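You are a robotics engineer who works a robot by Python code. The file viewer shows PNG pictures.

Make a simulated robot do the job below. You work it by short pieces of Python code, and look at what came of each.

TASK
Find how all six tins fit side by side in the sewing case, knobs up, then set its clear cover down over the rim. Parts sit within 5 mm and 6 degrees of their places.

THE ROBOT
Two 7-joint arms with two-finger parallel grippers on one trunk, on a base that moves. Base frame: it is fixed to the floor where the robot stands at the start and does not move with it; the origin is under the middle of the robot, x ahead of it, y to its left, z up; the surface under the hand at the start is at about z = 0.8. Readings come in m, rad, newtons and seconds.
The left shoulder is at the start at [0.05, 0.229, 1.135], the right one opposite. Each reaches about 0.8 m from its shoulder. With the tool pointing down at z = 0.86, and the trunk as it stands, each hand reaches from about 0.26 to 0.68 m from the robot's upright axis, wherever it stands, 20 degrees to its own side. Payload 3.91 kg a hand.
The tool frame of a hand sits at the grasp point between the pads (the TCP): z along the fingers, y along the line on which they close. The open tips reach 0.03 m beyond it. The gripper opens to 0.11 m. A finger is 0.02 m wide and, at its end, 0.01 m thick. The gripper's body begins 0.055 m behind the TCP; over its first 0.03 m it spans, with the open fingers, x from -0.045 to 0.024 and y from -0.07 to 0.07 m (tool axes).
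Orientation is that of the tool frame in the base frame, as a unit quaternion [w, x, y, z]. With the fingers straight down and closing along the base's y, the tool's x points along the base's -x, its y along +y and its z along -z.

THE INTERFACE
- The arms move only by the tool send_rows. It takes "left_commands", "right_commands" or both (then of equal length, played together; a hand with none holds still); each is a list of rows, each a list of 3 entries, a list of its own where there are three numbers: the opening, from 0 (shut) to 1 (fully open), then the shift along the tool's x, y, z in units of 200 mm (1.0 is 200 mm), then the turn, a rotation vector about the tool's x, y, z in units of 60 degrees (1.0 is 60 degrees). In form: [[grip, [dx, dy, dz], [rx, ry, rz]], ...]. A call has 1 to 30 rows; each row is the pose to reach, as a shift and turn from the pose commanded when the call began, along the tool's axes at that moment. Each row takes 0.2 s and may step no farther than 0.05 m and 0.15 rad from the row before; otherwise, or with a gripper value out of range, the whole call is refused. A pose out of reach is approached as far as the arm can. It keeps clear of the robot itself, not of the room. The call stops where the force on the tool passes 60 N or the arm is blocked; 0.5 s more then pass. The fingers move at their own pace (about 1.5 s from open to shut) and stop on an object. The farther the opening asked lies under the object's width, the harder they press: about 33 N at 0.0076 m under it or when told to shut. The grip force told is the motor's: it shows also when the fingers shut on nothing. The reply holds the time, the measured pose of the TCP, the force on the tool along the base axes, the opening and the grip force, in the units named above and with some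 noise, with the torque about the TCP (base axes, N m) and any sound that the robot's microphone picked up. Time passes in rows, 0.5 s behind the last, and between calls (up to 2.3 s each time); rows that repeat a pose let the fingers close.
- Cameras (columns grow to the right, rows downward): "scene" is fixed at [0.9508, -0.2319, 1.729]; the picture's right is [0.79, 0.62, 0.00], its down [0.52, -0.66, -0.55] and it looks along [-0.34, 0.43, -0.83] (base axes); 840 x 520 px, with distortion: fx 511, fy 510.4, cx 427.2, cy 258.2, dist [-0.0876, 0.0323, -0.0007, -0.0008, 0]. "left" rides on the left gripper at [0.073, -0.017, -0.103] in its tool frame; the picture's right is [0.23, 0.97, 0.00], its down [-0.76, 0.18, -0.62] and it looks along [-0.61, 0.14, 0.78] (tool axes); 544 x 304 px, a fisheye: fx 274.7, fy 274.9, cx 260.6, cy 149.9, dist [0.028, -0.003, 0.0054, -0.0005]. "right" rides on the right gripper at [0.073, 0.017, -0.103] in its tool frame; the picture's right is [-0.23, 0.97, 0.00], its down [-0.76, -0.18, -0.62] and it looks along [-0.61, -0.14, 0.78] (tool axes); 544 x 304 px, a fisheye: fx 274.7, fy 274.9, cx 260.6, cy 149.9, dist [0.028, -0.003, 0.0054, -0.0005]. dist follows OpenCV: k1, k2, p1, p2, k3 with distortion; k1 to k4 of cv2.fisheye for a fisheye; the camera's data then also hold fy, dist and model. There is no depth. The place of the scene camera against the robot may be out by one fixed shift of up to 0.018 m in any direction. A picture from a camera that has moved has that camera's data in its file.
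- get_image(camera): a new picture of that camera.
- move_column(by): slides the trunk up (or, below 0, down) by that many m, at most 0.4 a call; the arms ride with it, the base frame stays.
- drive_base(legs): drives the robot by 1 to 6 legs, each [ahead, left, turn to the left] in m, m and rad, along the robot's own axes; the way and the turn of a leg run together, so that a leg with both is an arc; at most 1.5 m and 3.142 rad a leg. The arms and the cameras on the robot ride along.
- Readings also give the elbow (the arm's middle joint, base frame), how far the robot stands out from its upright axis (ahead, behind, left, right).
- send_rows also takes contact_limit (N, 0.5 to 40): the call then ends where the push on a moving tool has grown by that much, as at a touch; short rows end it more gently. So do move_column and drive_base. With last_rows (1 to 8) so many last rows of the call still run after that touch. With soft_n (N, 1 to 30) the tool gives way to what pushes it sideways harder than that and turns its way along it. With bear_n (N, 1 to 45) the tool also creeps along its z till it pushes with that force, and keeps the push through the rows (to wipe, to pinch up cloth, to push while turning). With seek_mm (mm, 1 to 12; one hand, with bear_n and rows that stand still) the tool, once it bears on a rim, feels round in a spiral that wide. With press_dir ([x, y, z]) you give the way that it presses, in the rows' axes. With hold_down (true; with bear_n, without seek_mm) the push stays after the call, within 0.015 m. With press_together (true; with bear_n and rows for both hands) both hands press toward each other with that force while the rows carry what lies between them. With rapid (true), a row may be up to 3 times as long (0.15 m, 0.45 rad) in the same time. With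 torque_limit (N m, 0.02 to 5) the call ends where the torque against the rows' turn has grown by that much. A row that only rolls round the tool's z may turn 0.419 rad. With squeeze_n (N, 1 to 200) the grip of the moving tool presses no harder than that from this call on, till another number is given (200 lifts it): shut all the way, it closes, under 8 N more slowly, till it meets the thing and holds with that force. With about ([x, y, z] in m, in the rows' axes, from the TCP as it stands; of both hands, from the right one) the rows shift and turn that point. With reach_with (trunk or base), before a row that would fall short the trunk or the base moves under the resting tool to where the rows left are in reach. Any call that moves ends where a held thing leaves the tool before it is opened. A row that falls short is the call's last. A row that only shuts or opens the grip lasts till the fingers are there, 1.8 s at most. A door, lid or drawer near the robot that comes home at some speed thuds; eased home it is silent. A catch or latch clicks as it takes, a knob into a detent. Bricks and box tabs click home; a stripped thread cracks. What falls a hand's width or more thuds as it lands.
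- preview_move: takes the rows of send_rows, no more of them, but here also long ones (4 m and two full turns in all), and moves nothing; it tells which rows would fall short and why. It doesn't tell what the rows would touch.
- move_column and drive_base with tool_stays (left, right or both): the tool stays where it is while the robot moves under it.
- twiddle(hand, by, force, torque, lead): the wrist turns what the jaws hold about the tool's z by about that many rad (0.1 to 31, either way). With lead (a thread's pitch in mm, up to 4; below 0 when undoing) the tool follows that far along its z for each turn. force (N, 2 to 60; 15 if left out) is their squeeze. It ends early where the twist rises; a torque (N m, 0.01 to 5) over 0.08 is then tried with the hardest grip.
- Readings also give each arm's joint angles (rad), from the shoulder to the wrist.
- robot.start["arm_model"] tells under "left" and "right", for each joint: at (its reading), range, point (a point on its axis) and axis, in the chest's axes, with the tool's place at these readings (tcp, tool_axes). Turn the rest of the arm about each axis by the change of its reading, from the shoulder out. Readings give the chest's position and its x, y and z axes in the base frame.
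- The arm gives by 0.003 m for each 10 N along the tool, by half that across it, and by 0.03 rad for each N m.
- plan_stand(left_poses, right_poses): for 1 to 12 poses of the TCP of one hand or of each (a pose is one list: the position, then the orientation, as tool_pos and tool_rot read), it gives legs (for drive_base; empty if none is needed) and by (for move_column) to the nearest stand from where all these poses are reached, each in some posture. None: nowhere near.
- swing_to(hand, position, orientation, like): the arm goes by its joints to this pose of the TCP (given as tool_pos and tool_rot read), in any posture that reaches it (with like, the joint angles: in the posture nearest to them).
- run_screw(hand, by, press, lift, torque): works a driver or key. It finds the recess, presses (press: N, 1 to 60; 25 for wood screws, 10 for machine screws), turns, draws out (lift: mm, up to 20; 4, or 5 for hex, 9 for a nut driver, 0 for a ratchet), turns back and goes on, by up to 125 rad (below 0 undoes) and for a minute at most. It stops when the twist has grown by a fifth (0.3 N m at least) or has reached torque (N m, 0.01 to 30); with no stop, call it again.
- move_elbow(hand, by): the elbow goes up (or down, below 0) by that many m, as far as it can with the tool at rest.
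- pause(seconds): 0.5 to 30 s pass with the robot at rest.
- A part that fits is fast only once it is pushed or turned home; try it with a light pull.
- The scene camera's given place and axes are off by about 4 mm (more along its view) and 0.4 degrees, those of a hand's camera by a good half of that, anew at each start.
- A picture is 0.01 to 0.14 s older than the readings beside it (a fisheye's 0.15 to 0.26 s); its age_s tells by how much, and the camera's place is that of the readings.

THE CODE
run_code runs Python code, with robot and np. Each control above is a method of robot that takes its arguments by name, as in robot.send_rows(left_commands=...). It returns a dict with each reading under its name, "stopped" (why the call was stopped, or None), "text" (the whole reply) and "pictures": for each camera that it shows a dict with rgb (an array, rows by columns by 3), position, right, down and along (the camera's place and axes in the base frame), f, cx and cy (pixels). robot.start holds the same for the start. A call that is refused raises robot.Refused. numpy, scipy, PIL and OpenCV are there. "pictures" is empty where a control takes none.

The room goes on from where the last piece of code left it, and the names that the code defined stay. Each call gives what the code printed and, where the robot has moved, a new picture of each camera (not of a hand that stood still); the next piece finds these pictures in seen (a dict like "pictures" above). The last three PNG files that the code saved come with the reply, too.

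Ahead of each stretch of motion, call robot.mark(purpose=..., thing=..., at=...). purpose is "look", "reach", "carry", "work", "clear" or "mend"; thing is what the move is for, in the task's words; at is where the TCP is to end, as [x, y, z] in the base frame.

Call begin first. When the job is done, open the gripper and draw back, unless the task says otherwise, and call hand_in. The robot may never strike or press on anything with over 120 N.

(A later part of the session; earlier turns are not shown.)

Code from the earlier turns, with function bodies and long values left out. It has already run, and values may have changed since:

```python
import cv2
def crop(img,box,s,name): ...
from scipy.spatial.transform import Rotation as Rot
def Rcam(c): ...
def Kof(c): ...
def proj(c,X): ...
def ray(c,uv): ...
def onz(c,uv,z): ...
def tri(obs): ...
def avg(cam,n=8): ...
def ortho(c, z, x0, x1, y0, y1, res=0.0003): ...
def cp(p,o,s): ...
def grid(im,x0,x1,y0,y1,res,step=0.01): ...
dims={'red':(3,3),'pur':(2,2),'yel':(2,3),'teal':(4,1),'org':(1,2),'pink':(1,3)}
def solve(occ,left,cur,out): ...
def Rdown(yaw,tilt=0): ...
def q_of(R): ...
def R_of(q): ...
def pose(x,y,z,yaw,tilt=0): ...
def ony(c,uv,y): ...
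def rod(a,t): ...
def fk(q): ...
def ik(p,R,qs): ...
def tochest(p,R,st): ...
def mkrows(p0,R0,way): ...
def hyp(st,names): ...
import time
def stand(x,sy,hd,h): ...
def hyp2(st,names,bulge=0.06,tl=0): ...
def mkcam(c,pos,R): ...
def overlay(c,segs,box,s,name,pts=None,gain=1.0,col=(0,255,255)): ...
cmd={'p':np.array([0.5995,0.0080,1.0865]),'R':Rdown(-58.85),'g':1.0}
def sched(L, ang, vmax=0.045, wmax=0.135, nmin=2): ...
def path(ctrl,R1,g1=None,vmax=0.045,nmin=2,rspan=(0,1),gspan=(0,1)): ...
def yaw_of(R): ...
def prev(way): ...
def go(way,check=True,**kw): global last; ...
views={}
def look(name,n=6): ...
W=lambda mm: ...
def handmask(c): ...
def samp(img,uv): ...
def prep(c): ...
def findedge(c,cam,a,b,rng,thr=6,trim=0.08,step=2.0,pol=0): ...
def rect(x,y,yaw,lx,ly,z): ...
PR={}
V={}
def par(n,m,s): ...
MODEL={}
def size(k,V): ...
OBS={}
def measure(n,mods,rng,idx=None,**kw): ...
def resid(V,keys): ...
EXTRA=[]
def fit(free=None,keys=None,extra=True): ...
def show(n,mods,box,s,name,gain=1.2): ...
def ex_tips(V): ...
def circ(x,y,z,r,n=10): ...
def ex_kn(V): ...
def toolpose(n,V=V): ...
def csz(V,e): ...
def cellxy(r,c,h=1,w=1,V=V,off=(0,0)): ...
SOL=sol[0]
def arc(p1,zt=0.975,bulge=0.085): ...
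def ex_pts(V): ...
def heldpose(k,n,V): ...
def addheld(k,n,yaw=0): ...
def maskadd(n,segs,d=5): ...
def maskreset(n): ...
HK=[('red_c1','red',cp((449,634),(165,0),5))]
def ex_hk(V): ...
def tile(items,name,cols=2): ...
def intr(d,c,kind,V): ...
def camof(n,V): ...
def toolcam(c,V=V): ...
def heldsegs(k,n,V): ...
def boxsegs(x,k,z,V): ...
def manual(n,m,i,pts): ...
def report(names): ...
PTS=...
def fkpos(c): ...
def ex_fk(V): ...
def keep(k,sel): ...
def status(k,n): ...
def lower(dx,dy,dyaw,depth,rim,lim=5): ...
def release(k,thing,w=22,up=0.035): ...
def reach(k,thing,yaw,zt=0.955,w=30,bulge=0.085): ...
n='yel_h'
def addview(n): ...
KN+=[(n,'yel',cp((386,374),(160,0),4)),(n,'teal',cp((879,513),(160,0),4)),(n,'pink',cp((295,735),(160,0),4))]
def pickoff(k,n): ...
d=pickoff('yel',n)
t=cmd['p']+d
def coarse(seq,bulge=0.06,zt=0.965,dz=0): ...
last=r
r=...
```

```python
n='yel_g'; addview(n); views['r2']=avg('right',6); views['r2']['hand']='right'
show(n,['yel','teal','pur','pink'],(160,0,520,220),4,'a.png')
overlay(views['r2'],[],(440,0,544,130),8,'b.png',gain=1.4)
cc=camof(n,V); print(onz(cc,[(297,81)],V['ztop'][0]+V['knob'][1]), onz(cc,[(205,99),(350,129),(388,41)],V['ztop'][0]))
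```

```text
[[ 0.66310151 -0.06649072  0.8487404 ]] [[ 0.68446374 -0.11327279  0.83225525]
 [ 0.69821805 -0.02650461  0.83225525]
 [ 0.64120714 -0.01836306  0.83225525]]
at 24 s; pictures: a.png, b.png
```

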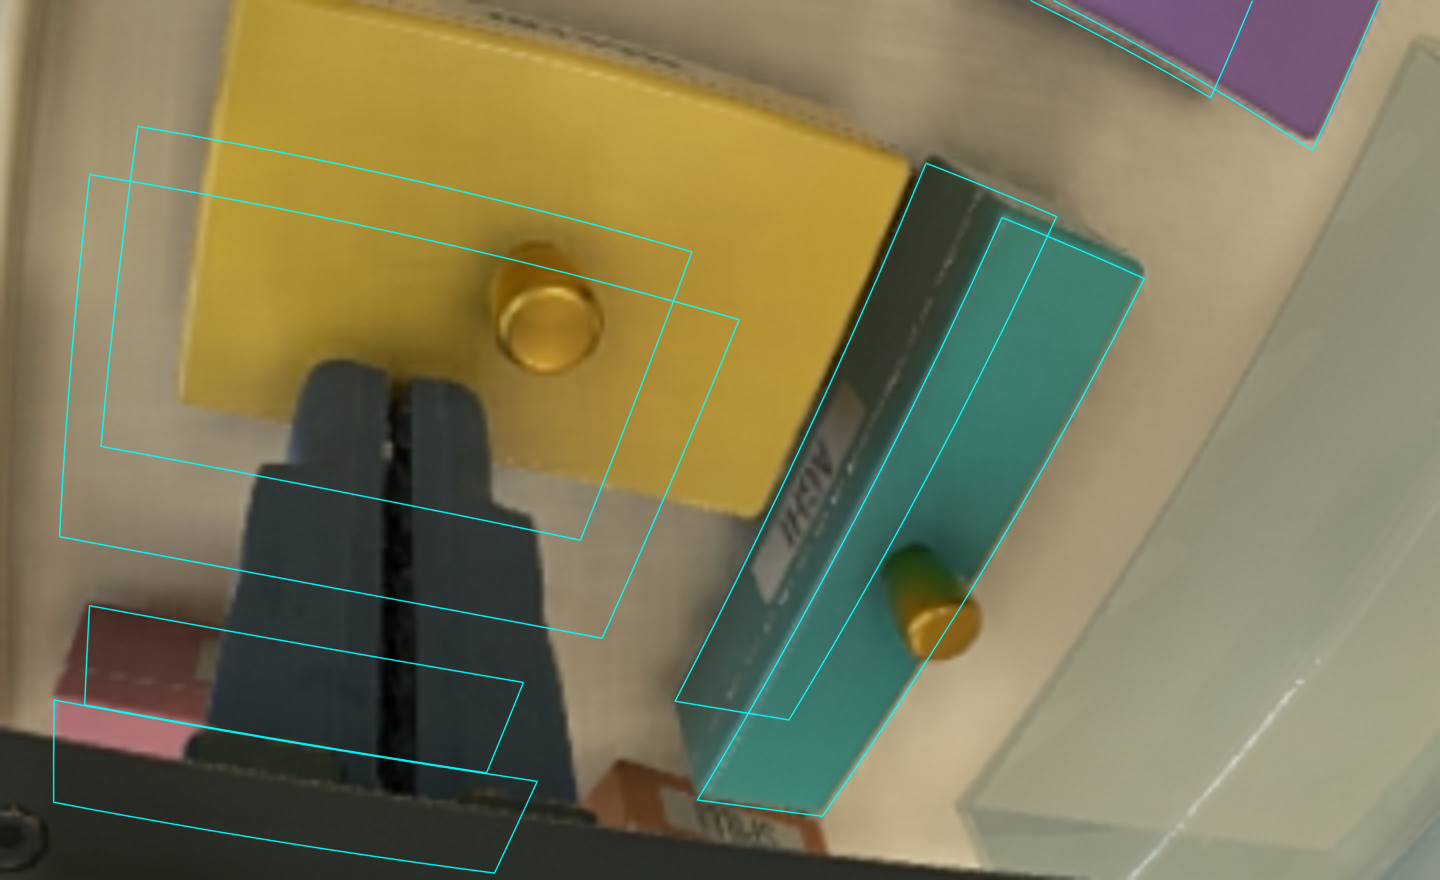

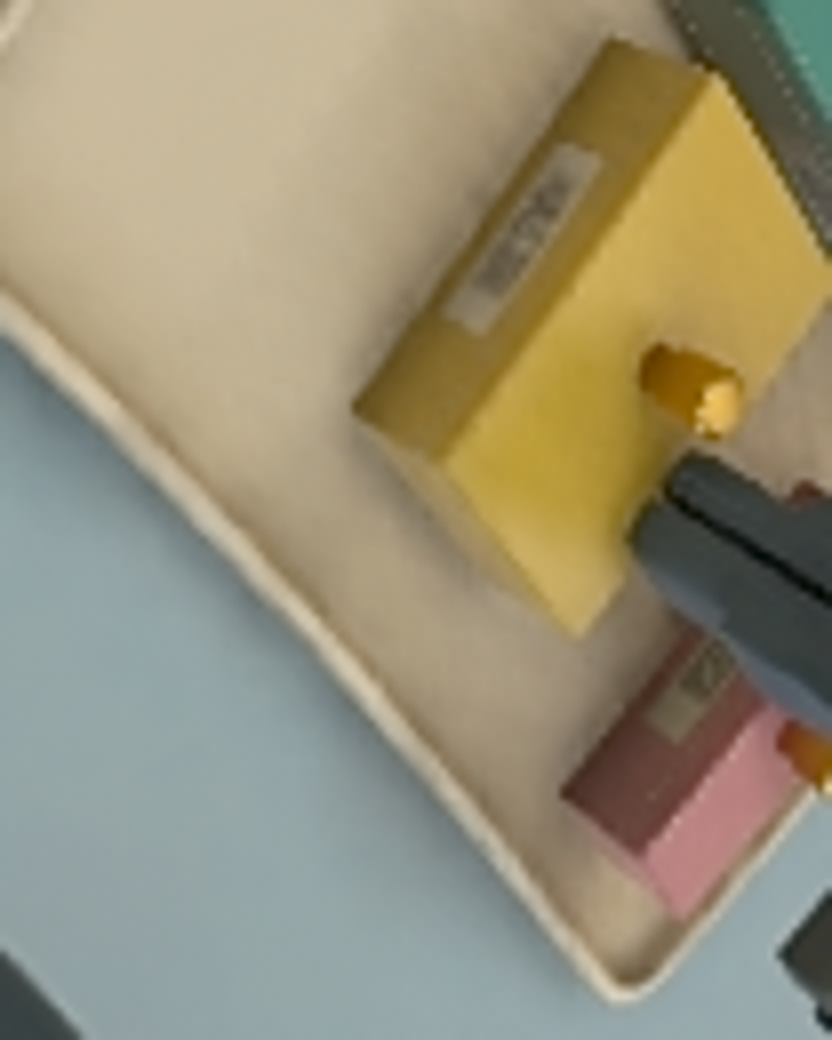

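```python
dims['yel2']=dims['yel']; par('yel2',[.664,-.0665,-9],[.01,.01,5]); MODEL['yel2']=lambda V: boxsegs(V['yel2'],'yel',V['ztop'][0],V)
KN+=[(n,'yel2',cp((550,327),(160,0),4)),(n,'teal',cp((943,630),(160,0),4))]
sd=fit(['v_'+n,'yel2'],[])
for rng in (1.8,1.2):
    measure(n,['yel2'],rng,idx=[1,2,3]); measure(n,['teal'],rng,idx=[1,2]); measure(n,['pink'],rng,idx=[0,4]); measure(n,['pur'],rng,idx=[1,2])
    sd=fit(['v_'+n,'yel2'],[k for k in OBS if k[0]==n])
report(['yel2','v_'+n]); d=pickoff('yel2',n)
p0=cmd['p'].copy(); t=p0+d+[0,0,0.0015]
ey=Rot.from_euler('z',-9.2,degrees=True).apply([0,1,0])
way=path([p0+ey*(d@ey)*0.5+[0,0,.005],p0+ey*(d@ey)+[0,0,.005],t],cmd['R'],W(32),nmin=5,gspan=(0,.3))
robot.mark(purpose='mend',thing='yellow tin',at=t.tolist())
r=go(way); n='yel_h2'; c=look(n); addview(n)
for rng in (4,1.8,1.2):
    measure(n,['yel2'],rng,idx=[1,2,3]); measure(n,['teal'],rng,idx=[1,2]); measure(n,['pur'],rng,idx=[1,2])
    sd=fit(['v_'+n],[k for k in OBS if k[0]==n],extra=False)
d=pickoff('yel2',n)
show(n,['yel2','teal','pur','pink'],(160,0,520,220),4,'a.png')
```

```text
yel2 [ 0.6643 -0.066  -8.4956] [0.0001 0.0002 0.2025]
v_yel_g [ 0.0009  0.0004 -0.0003 -0.0007 -0.0014  0.002 ] [0.0002 0.0003 0.0002 0.0011 0.0011 0.0011]
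move by [-24.   18.2  -0.4] tool yaw -9.12 vis-cmd [0.2 2.  1.8] fk-cmd [-0.8  2.9  1.2]
5 rows t 25.4 stopped None pos [0.6639, -0.0674, 0.8639] err mm [-0.1  0.6 -0.2] rot err deg [-0.11  0.01 -0.09]
   F [0.2, 0.2, 0.3] T [0.01, 0.01, 0.01] w 0.0318 gf 0.1 q [-1.084, 2.529, 0.55, 1.41, 2.176, -0.993, 1.269] chest [0.1209, 0.228, 1.1014]
   > left joints allow a turn about the tool's z of: [4.189, -1.745]
move by [-1.4  1.2 -1.3] tool yaw -9.1 vis-cmd [1.6 0.8 1.7] fk-cmd [-1.7  1.7  0.1]
at 25 s; pictures: scene, left, a.png
```

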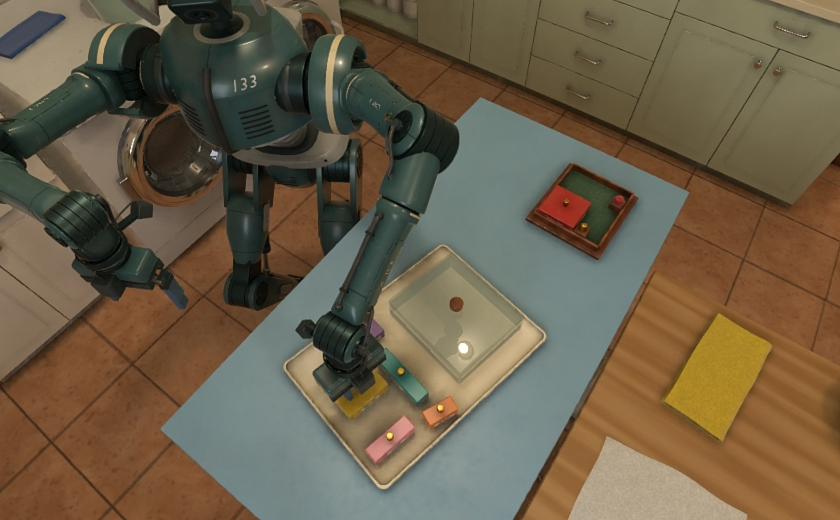

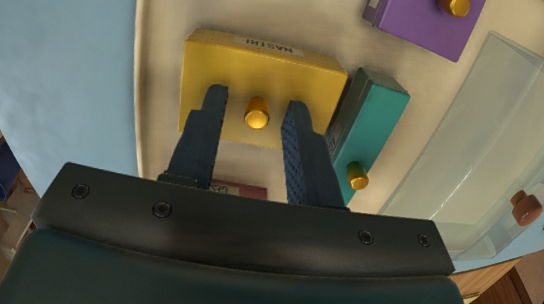

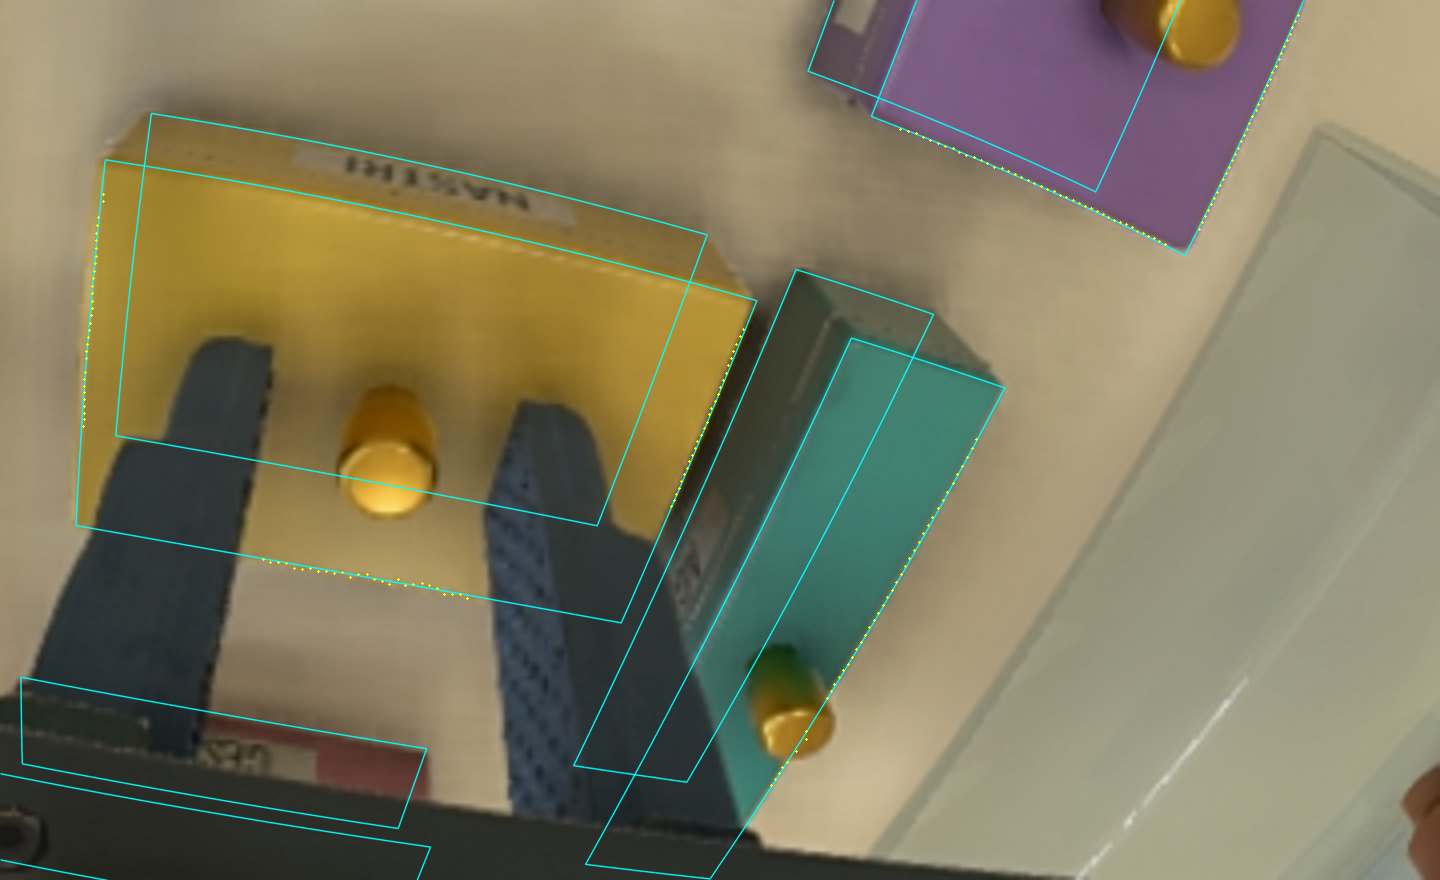

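```python
t=cmd['p']+[-0.0008,0.0007,-0.0008]
robot.mark(purpose='reach',thing='yellow tin',at=t.tolist())
r=go([(W(20),t,cmd['R']),(0.0,t,cmd['R'])]); c=look('yel_g2')
# red as placed, from the picture taken while drawing back
def addplaced(k):
    h,w=SOL[k][2:]; yw=V['case'][2]+(0 if (h,w)==dims[k] else 90)
    par('p_'+k,[*cellxy(*SOL[k]),yw],[.002,.002,2])
    MODEL['p_'+k]=lambda V: boxsegs(V['p_'+k],k,V['zin'][0],V)
par('zin',.8385,.002); addplaced('red')
n='red_r'; views[n]['w']=.0216
PK=[(n,'red',cp((457,484),(165,0),5))]
def ex_pk(V): return np.concatenate([(proj(camof(n,V),[*V['p_'+k][:2],V['zin'][0]+V['knob'][1]])[0]-u)/0.4 for n,k,u in PK])
EXTRA.append(ex_pk)
for rng in (3,1.8,1.2):
    maskreset(n); measure(n,['p_red'],rng,idx=[1,2]); maskadd(n,MODEL['p_red'](V),5)
    measure(n,['rim_i'],min(rng,2),idx=[0,1],trim=.03); measure(n,['rim_o'],rng,idx=[1,2]); measure(n,['floor'],rng,idx=[1,2],thr=3,trim=.02); measure(n,['plate'],rng,idx=[0,3])
    keep((n,'rim_i',0),lambda t:t>.53); keep((n,'floor',2),lambda t:(t<.12)|(t>.4)); keep((n,'rim_o',2),lambda t:t>.4)
    sd=fit(['v_'+n,'p_red','zin'],[k for k in OBS if k[0]==n])
report(['v_'+n,'p_red','zin']); print(cellxy(*SOL['red']))
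show(n,['rim_i','rim_o','floor','plate','p_red'],(165,0,450,210),5,'a.png',gain=1.7)
```

```text
2 rows t 26.1 stopped None pos [0.6615, -0.0659, 0.864] err mm [-1.7  1.4  0.7] rot err deg [-0.11  0.01 -0.09]
   F [-0.7, 1.3, 1.1] T [0.01, -0.01, -0.03] w 0.0114 gf 32.9 q [-1.084, 2.527, 0.548, 1.415, 2.175, -0.99, 1.272] chest [0.1209, 0.228, 1.1014]
   > left joints allow a turn about the tool's z of: [4.363, -1.745]
v_red_r [-0.0004 -0.0005  0.001  -0.0002 -0.0008  0.0005] [0.0003 0.0004 0.0003 0.0013 0.0012 0.0012]
p_red [0.7427 0.5251 1.4594] [0.0006 0.0003 0.3648]
zin [0.8428] [0.0008]
[0.74282936 0.52477982]
at 26 s; pictures: scene, left, a.png
```

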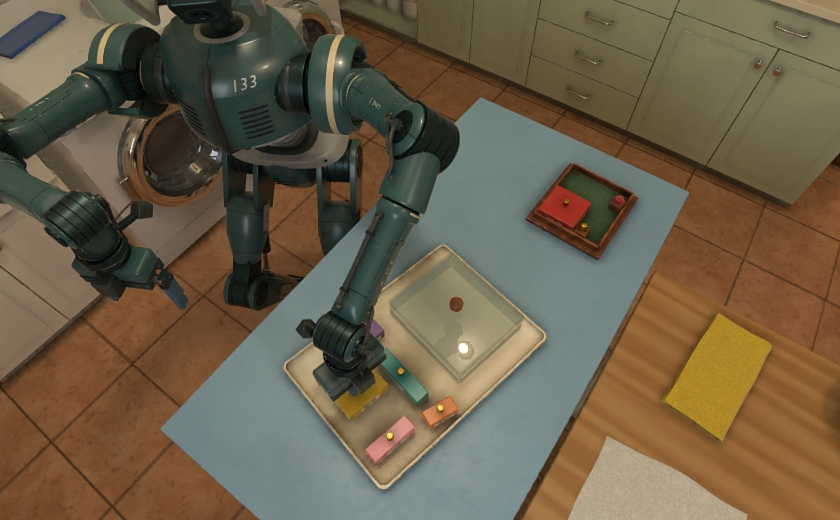

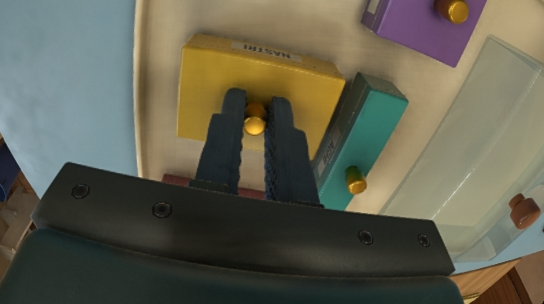

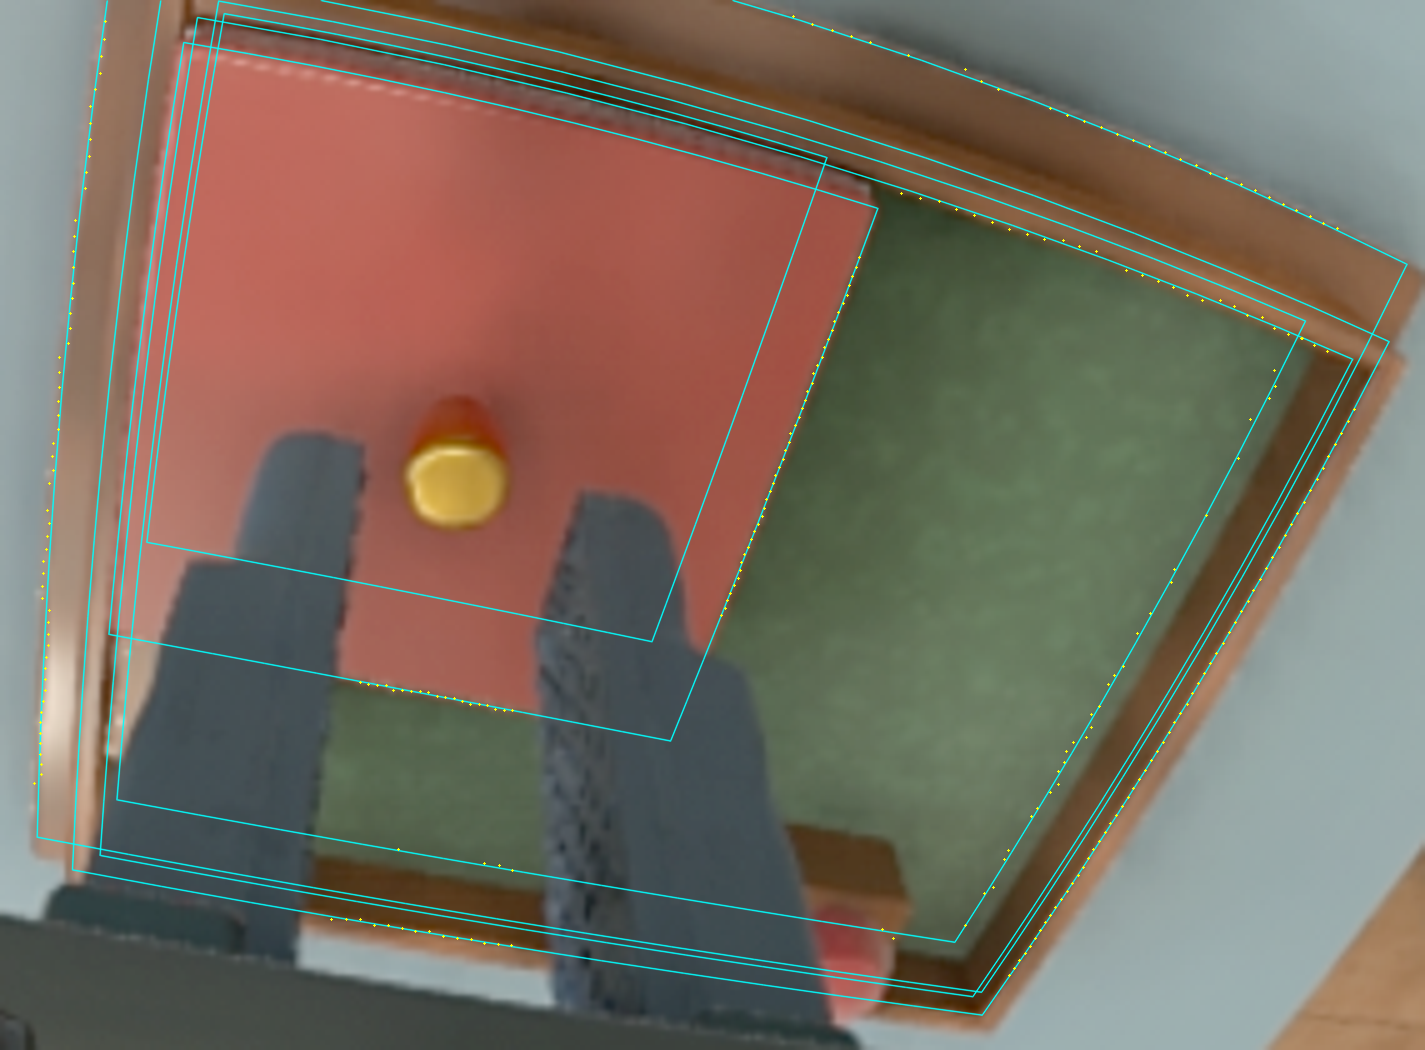

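```python
n='red_r'; o=(165,0)
PTS+=[(n,'rim_o',1,cp((1408,360),o,5)),(n,'rim_i',1,cp((1370,371),o,5)),(n,'floor',2,cp((962,960),o,5)),(n,'rim_o',2,cp((995,1034),o,5)),(n,'plate',3,cp((30,856),o,5)),(n,'rim_i',0,cp((194,19),o,5))]
for k in [k for k in OBS if k[0]==n]: OBS.pop(k)
PR['v_'+n]=(np.zeros(6),np.array([.001,.001,.003]+[.0015]*3))
sd=fit(['v_'+n,'p_red','zin'],[])
for rng in (1.8,1.2):
    maskreset(n); measure(n,['p_red'],rng,idx=[1,2]); maskadd(n,MODEL['p_red'](V),5)
    measure(n,['rim_i'],min(rng,2),idx=[0,1],trim=.03); measure(n,['rim_o'],rng,idx=[1,2]); measure(n,['floor'],rng,idx=[1,2],thr=3,trim=.02); measure(n,['plate'],rng,idx=[0,3])
    keep((n,'rim_i',0),lambda t:t>.53); keep((n,'floor',2),lambda t:(t<.12)|(t>.4)); keep((n,'rim_o',2),lambda t:t>.4)
    sd=fit(['v_'+n,'p_red','zin'],[k for k in OBS if k[0]==n])
def ex_z(V): return np.array([(heldpose('red','red_c4',V)[0][2]-V['zin'][0])/0.0004,(V['zin'][0]-V['htin'][0]-V['zfl'][0])/0.0007])
EXTRA.append(ex_z)
t0=time.time(); sd=fit(); print(time.time()-t0)
report(['m_left','k_left','f_left','cell','gap','htin','dbot','h_red','ztop','case','clr','tw','zrim','zfl','lip','zpl','v_'+n,'p_red','zin']); print(cellxy(*SOL['red']))
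show(n,['rim_i','rim_o','floor','plate','p_red'],(165,0,450,210),5,'a.png',gain=1.7)
n='yel_g2'; addview(n); addheld('yel',n); V['h_yel'][:]=[0.0012,0,-.0317,0,0,.5]
for rng in (3,1.8,1.2):
    measure(n,['held@'+n],rng,idx=[1,2,3,4],trim=.04); sd=fit(['h_yel'],[k for k in OBS if k[0]==n],extra=False)
report(['h_yel']); show(n,['held@'+n],(165,20,365,180),6,'b.png',gain=1.3)
```

```text
57.33575510978699
m_left [ 0.0024 -0.001   0.0005  0.0008  0.0031 -0.0022] [0.0002 0.0005 0.0008 0.0018 0.002  0.0009]
k_left [-0.011   0.2252 -0.0015] [0.5706 0.5068 0.0013]
f_left [-0.0002] [0.0017]
cell [0.03] [0.0001]
gap [0.0022] [0.0001]
htin [0.027] [0.0002]
dbot [-0.0006] [0.0002]
h_red [ 0.0021 -0.     -0.0318 -0.1155  0.3545  0.077 ] [0.0004 0.0001 0.0008 0.2372 0.2385 0.1648]
ztop [0.8324] [0.0009]
case [0.7714 0.5707 1.5368] [0.0005 0.0004 0.0748]
clr [-0.0005] [0.0005]
tw [0.0052] [0.0001]
zrim [0.8283] [0.0009]
zfl [0.8123] [0.0009]
lip [0.0111] [0.0001]
zpl [0.8101] [0.0009]
v_red_r [-0.     -0.001  -0.0037 -0.0006  0.0002  0.0003] [0.0004 0.0004 0.0004 0.0013 0.0012 0.0011]
p_red [0.7425 0.5244 1.5285] [0.0005 0.0004 0.3565]
zin [0.8387] [0.0009]
[0.7426558  0.52490814]
h_yel [ 0.0018  0.0005 -0.0327 -0.1226 -0.0681  0.8144] [0.0002 0.0001 0.0002 0.3196 0.3663 0.2215]
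at 26 s; pictures: a.png, b.png
```

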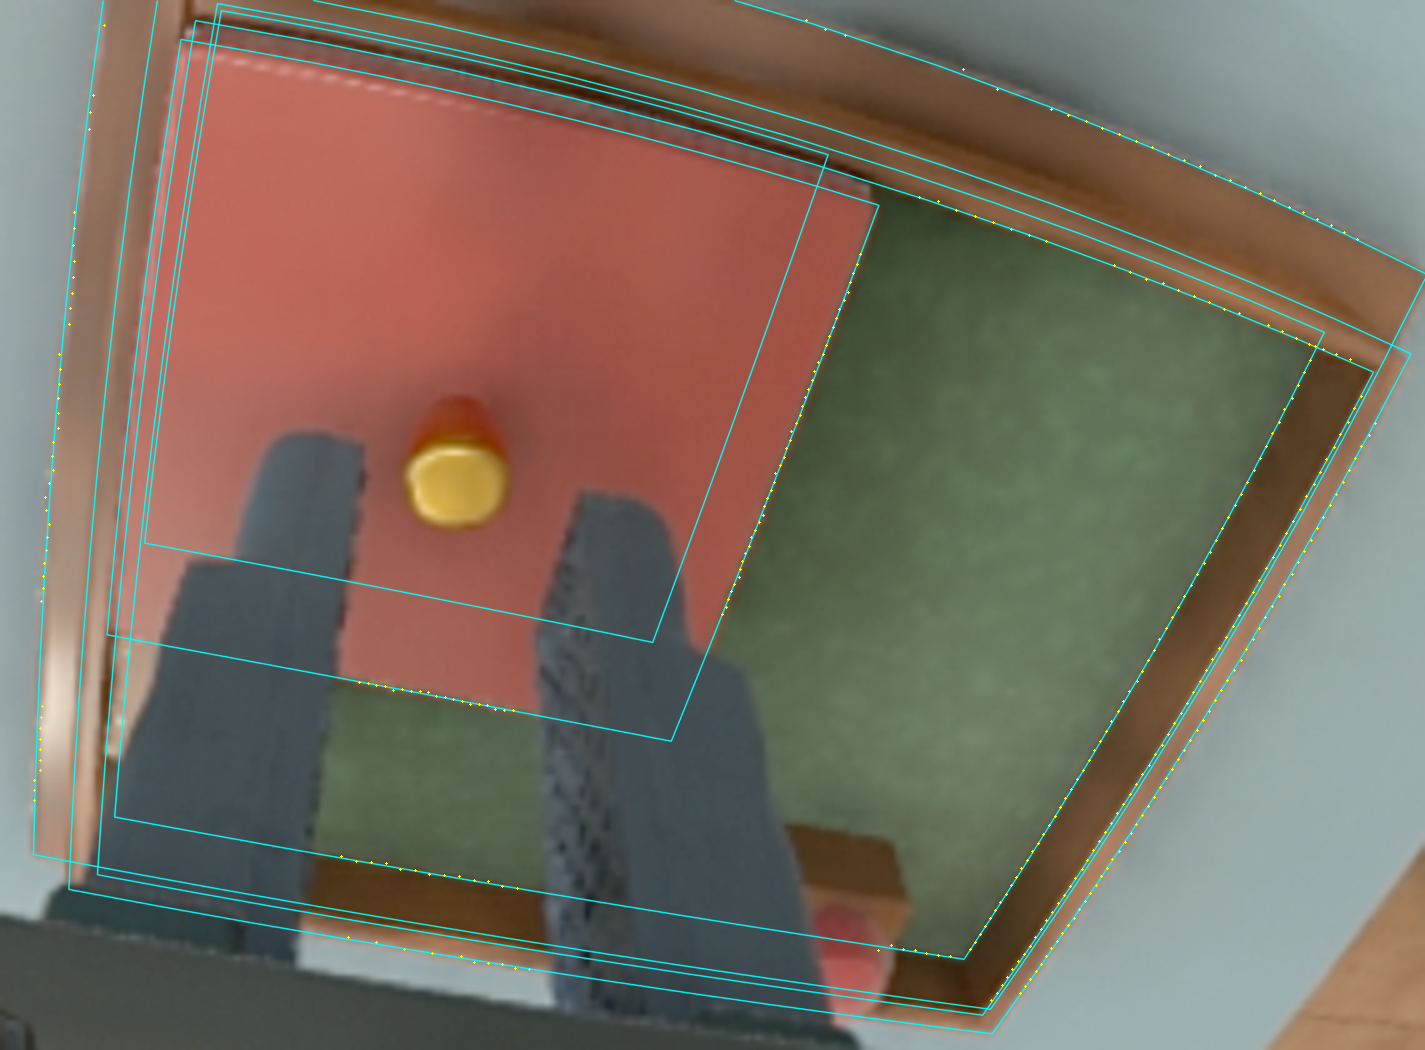

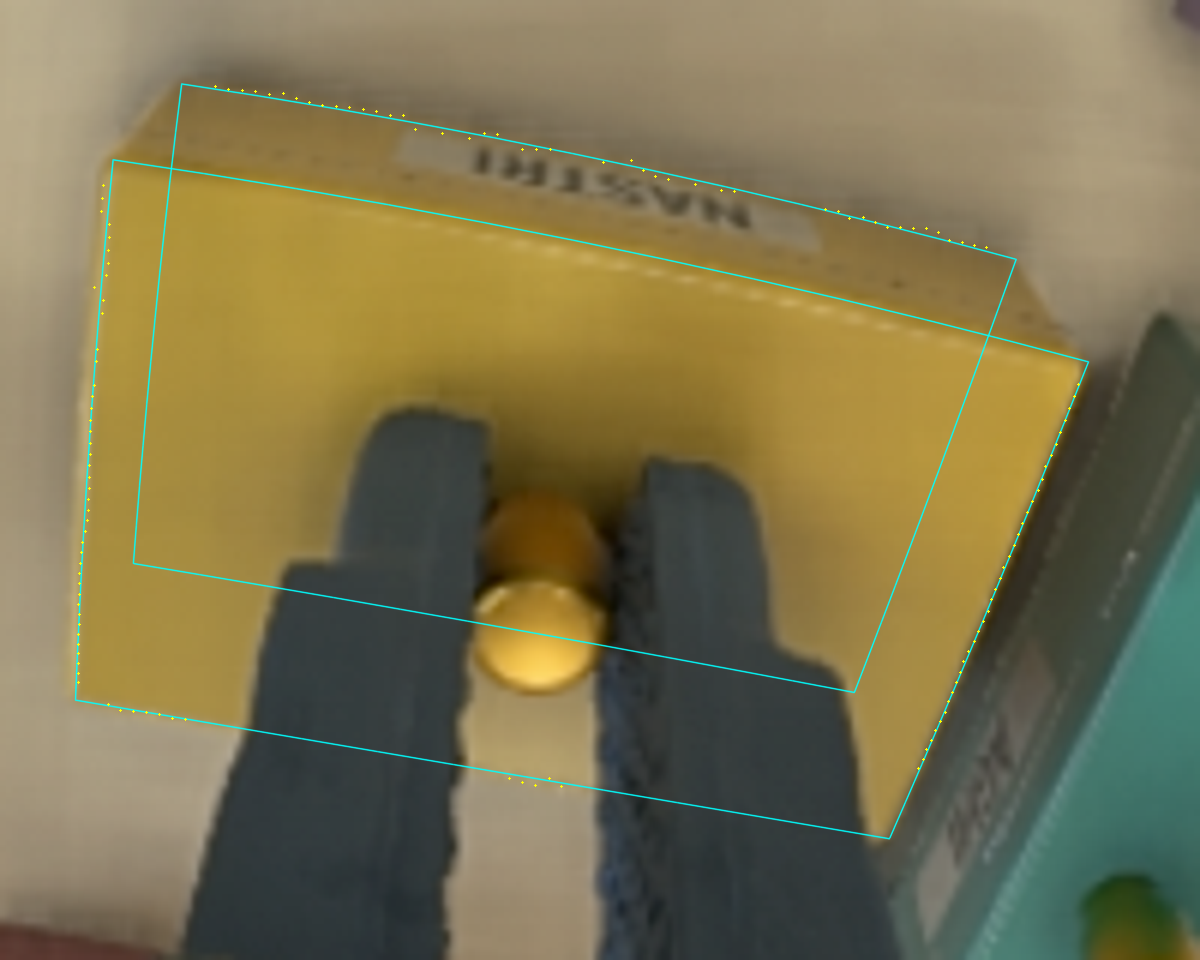

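```python
def target(k,tinyaw,z,off=(0,0)):
    h=V['h_'+k]; yw=tinyaw-h[5]
    xy=cellxy(*SOL[k],off=off)-Rot.from_euler('z',yw,degrees=True).apply([h[0],0,0])[:2]
    return np.r_[xy,z],yw
t,yw=target('yel',V['case'][2],0.902); print(t,yw)
way=path(arc(t,0.975),Rdown(yw),rspan=(.15,.9))
robot.mark(purpose='carry',thing='yellow tin',at=[float(t[0]),float(t[1]),0.87])
r=go(way); c=look('yel_c0')
```

```text
[0.72345847 0.61441456 0.902     ] 0.7223655510454821
21 rows t 30.8 stopped None pos [0.7241, 0.6186, 0.9022] err mm [0.6 4.2 0.2] rot err deg [-0.    0.11 -0.15]
   F [-0.4, -0.5, -0.6] T [-0.06, 0.01, -0.01] w 0.0114 gf 32.8 q [1.042, 2.361, -1.719, 1.384, 2.075, -1.159, -0.079] chest [0.121, 0.228, 1.1018]
   > left joints allow a turn about the tool's z of: [2.967, -3.491]
at 31 s; pictures: scene, left
```

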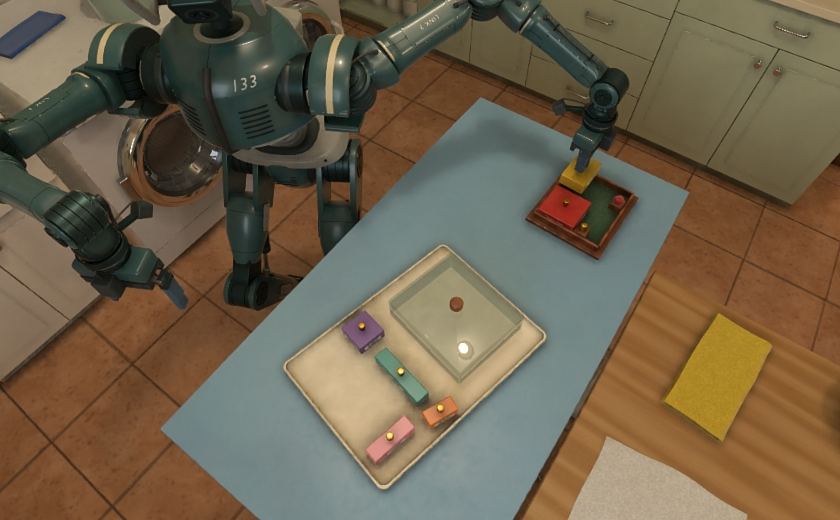

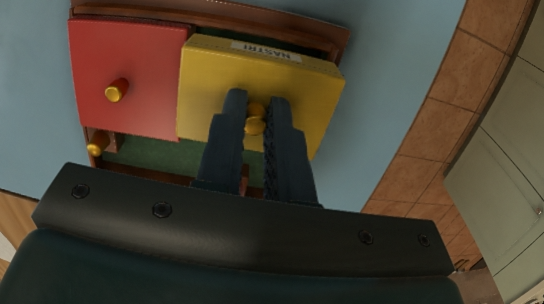

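```python
n='yel_c1'; c=look(n); addview(n); addheld('yel',n)
print('picture change',cv2.phaseCorrelate(c['rgb'][0:150,50:170,0].astype(np.float32),views['yel_c0']['rgb'][0:150,50:170,0].astype(np.float32)),c['position']-views['yel_c0']['position'])
show(n,['rim_i','rim_o','floor','plate','p_red','held@'+n],(40,0,400,210),4,'a.png',gain=1.7)
overlay(c,[],(40,0,400,210),4,'b.png',gain=1.7)
```

```text
picture change ((0.016117917028388717, -0.014356646812387908), 0.9997086230383979) [0. 0. 0.]
at 31 s; pictures: a.png, b.png
```

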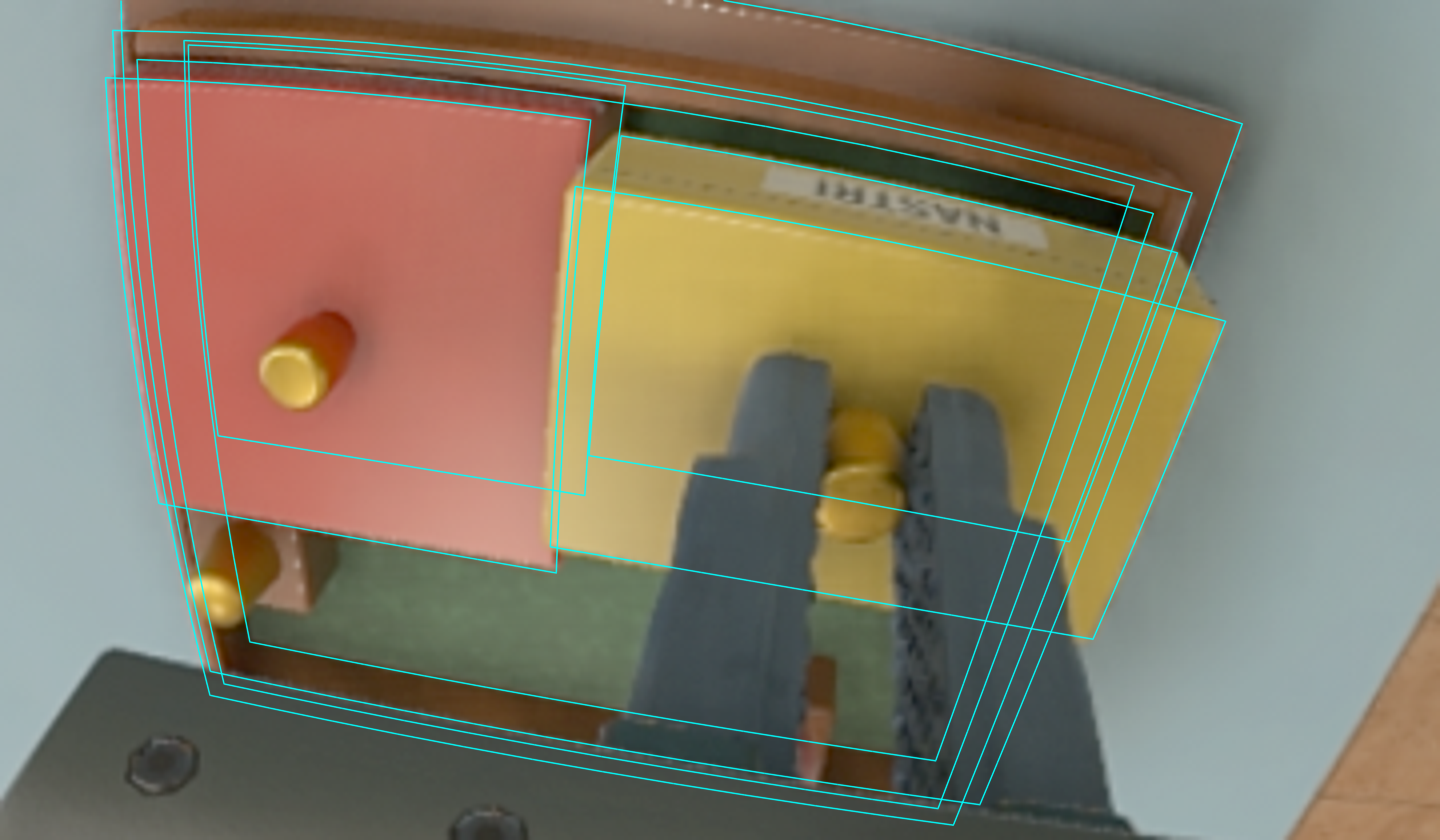

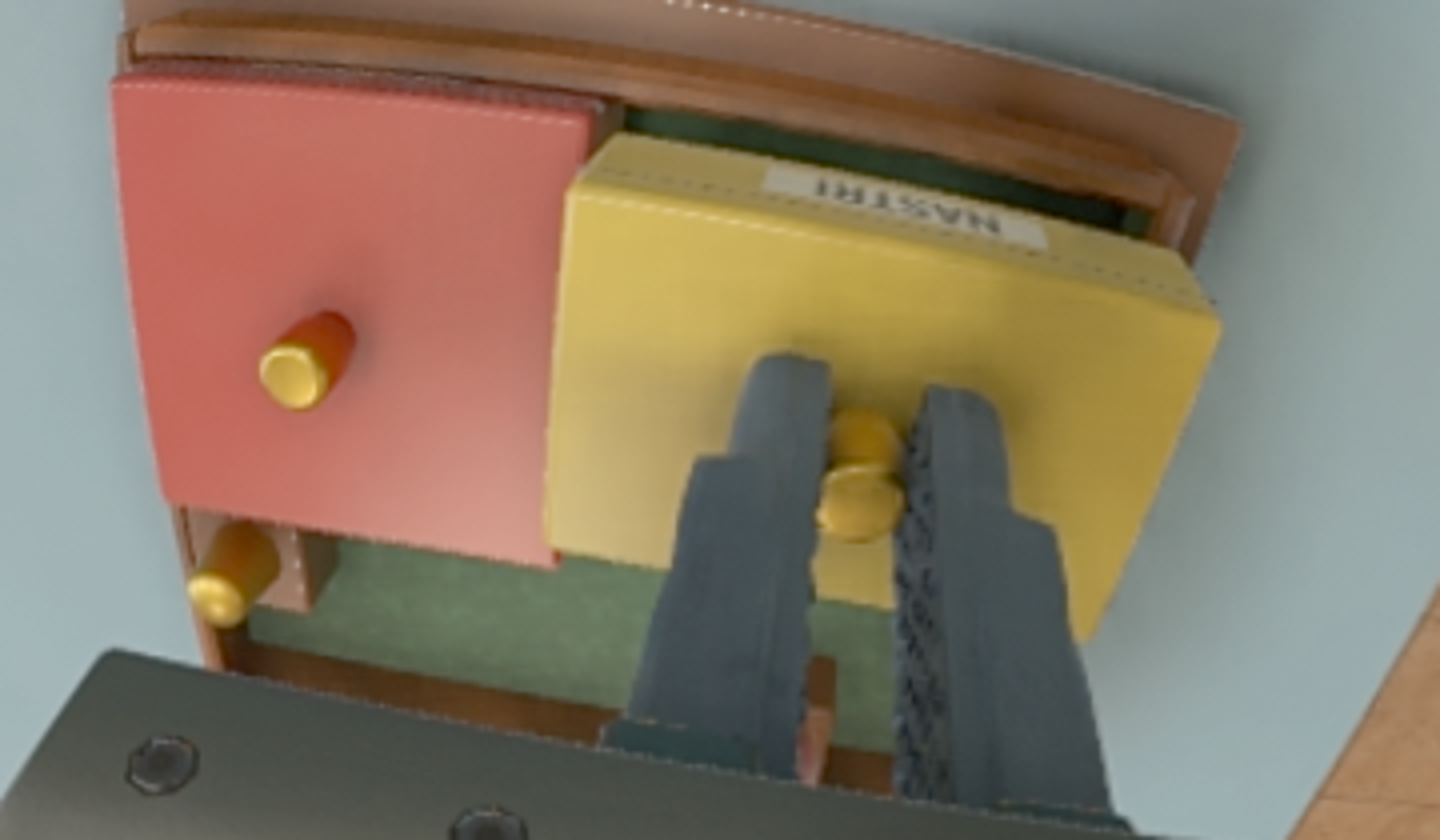

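```python
def settle():
    global last
    r=robot.pause(seconds=0.5); last=r
    print('settled: err mm',((np.array(r['left_tool_pos'])-cmd['p'])*1000).round(1),'F',r['left_ft_force'],'q',r['left_joint angles'])
settle(); n='yel_c2'; c=look(n); addview(n); addheld('yel',n)
PK.append(('yel_c1','red',cp((292,378),(40,0),4))); HK.append(('yel_c1','yel',cp((860,504),(40,0),4)))
for k in [k for k in OBS if k[0]=='yel_g2']: OBS.pop(k)
def loosen(n): PR['v_'+n]=(np.zeros(6),np.array([.002,.002,.003]+[.0015]*3))
for n in ('yel_c1','yel_c2'):
    loosen(n)
    for rng in (2.5,1.8,1.2):
        maskreset(n); measure(n,['held@'+n],min(rng,1.8),idx=[1,2,3,4],trim=.04); maskadd(n,MODEL['held@'+n](V),5)
        measure(n,['p_red'],rng,idx=[2,3]); maskadd(n,MODEL['p_red'](V),5)
        measure(n,['rim_i'],min(rng,2),idx=[0],trim=.03); measure(n,['floor'],rng,idx=[2],thr=3,trim=.04); measure(n,['plate'],rng,idx=[0,1],trim=.02)
        keep((n,'rim_i',0),lambda t:t>.53); keep((n,'floor',2),lambda t:(t<.12)|(t>.4))
        sd=fit(['v_'+n,'h_yel'],[k for k in OBS if k[0]==n])
    report(['v_'+n,'h_yel']); status('yel',n); print('vis-cmd',((toolpose(n)[0]-cmd['p'])*1000).round(1),'fk-cmd',((fkpos(views[n])-cmd['p'])*1000).round(1))
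    print({k[1:]:round(float(np.median(r)),2) for k,r in resid(V,[k for k in OBS if k[0]==n]).items()})
show(n,['rim_i','rim_o','floor','plate','p_red','held@'+n],(40,0,400,210),4,'a.png',gain=1.7)
```

```text
settled: err mm [0.5 4.1 0.3] F [1.1, 0.0, -0.9] q [1.042, 2.363, -1.719, 1.384, 2.075, -1.159, -0.079]
v_yel_c1 [ 0.0002 -0.0003  0.0008 -0.0005  0.0006 -0.0011] [0.0003 0.0003 0.0002 0.0014 0.0012 0.0011]
h_yel [ 0.0012 -0.0002 -0.031  -0.2866  0.2337  0.5181] [0.0001 0.0001 0.0002 0.2388 0.269  0.1789]
yel bottom off (case axes, mm) [-0.14  1.32] yaw off -0.47 up [0.0091 0.0063 0.9999] over rim 16.2 over floor 32.2
vis-cmd [0.9 1.7 0.5] fk-cmd [ 0.8  3.7 -1. ]
{('held@yel_c1', 1): -0.09, ('held@yel_c1', 2): -0.0, ('held@yel_c1', 3): -0.0, ('held@yel_c1', 4): 0.1, ('p_red', 2): -0.01, ('p_red', 3): -0.28, ('rim_i', 0): 1.03, ('floor', 2): 0.1, ('plate', 0): -0.01, ('plate', 1): -0.09}
v_yel_c2 [ 0.0005 -0.0003  0.      0.0004  0.0012 -0.0008] [0.0003 0.0004 0.0002 0.0014 0.0012 0.0011]
h_yel [ 0.0012 -0.0002 -0.031  -0.2778  0.25    0.5344] [0.0001 0.0001 0.0002 0.2394 0.2686 0.1795]
yel bottom off (case axes, mm) [-0.11  1.37] yaw off -0.44 up [0.01   0.0059 0.9999] over rim 15.4 over floor 31.5
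vis-cmd [ 0.9  1.7 -0.3] fk-cmd [ 0.5  4.5 -0.5]
{('held@yel_c2', 1): -0.1, ('held@yel_c2', 2): 0.0, ('held@yel_c2', 3): 0.0, ('held@yel_c2', 4): 0.1, ('p_red', 2): 0.09, ('p_red', 3): -0.09, ('rim_i', 0): 0.94, ('floor', 2): 0.1, ('plate', 0): -0.16, ('plate', 1): -0.1}
at 31 s; pictures: scene, a.png
```

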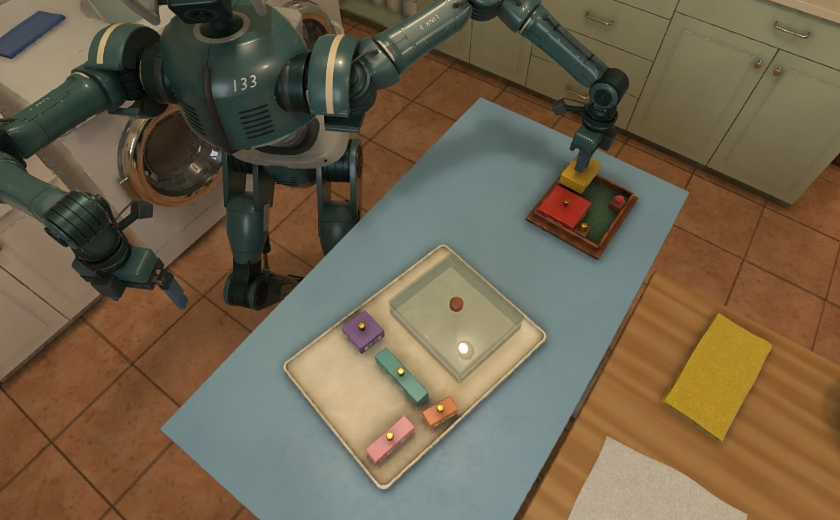

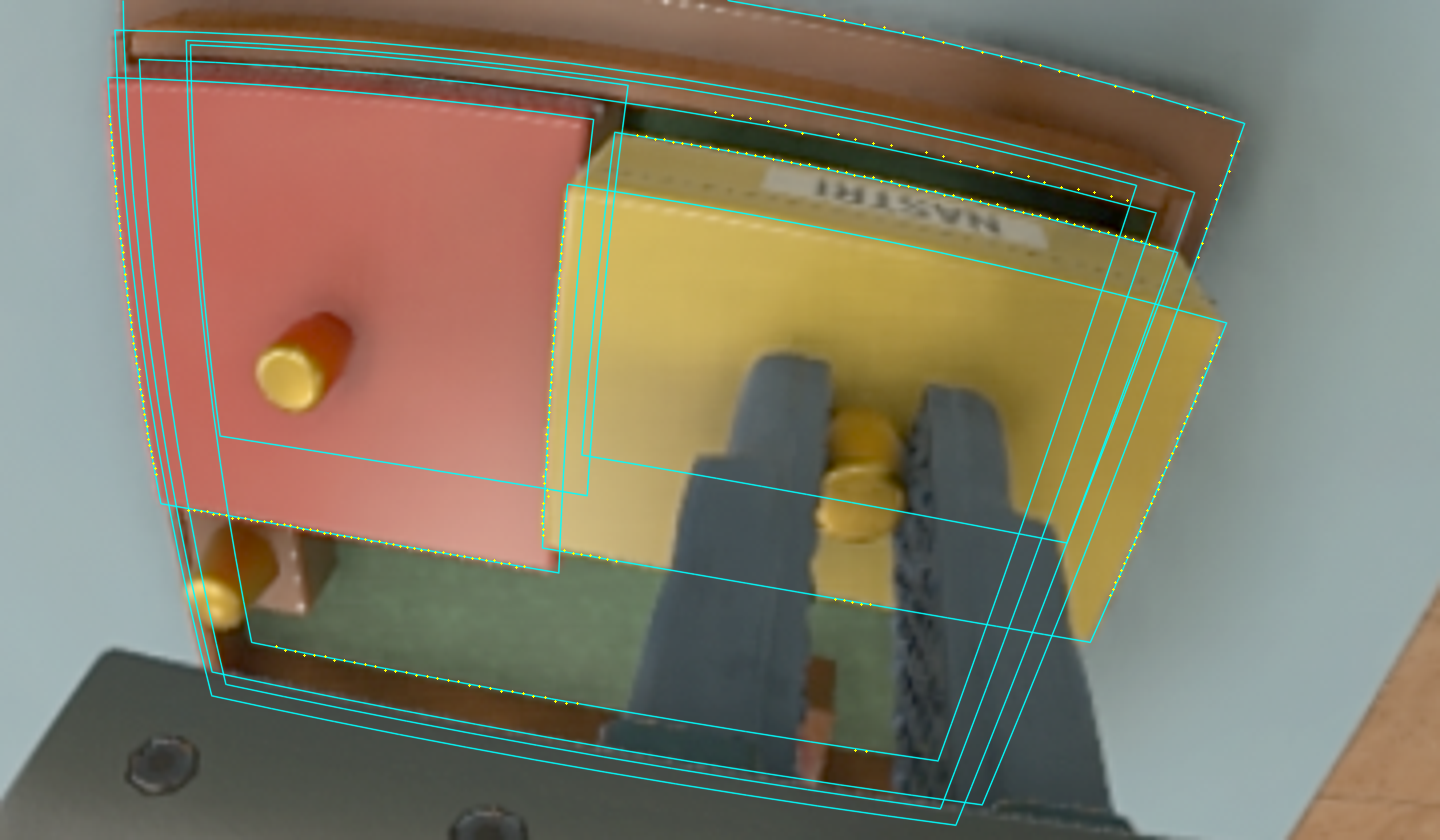

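```python
r=lower(0.0004,-0.0014,0.4,0.0310,0.005)
n='yel_c3'; c=look(n); addview(n); addheld('yel',n); loosen(n)
for rng in (3,1.8,1.2):
    maskreset(n); maskadd(n,MODEL['held@'+n](V),5)
    measure(n,['p_red'],rng,idx=[2,3]); maskadd(n,MODEL['p_red'](V),5)
    measure(n,['floor'],rng,idx=[2],thr=3,trim=.04); measure(n,['plate'],rng,idx=[0,1],trim=.02)
    keep((n,'floor',2),lambda t:(t<.12)|(t>.4))
    sd=fit(['v_'+n],[k for k in OBS if k[0]==n],extra=False)
status('yel',n); print('vis-cmd',((toolpose(n)[0]-cmd['p'])*1000).round(1),'fk-cmd',((fkpos(views[n])-cmd['p'])*1000).round(1))
show(n,['rim_i','plate','p_red','held@'+n],(20,0,400,210),4,'a.png',gain=1.7)
```

```text
9 rows t 33.6 stopped None pos [0.7247, 0.6159, 0.8715] err mm [0.8 2.9 0.5] rot err deg [-0.    0.23 -0.21]
   F [0.8, 0.3, -0.8] T [-0.01, 0.0, -0.02] w 0.0114 gf 32.8 q [1.082, 2.327, -1.798, 1.382, 2.059, -1.096, -0.061] chest [0.121, 0.2281, 1.1018]
   > left joints allow a turn about the tool's z of: [2.967, -3.491]
yel bottom off (case axes, mm) [ 0.18 -1.02] yaw off 0.09 up [0.0078 0.0049 1.    ] over rim -14.0 over floor 2.1
vis-cmd [0.8 0.7 1.3] fk-cmd [-0.6  4.4 -0.2]
at 34 s; pictures: scene, left, a.png
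```

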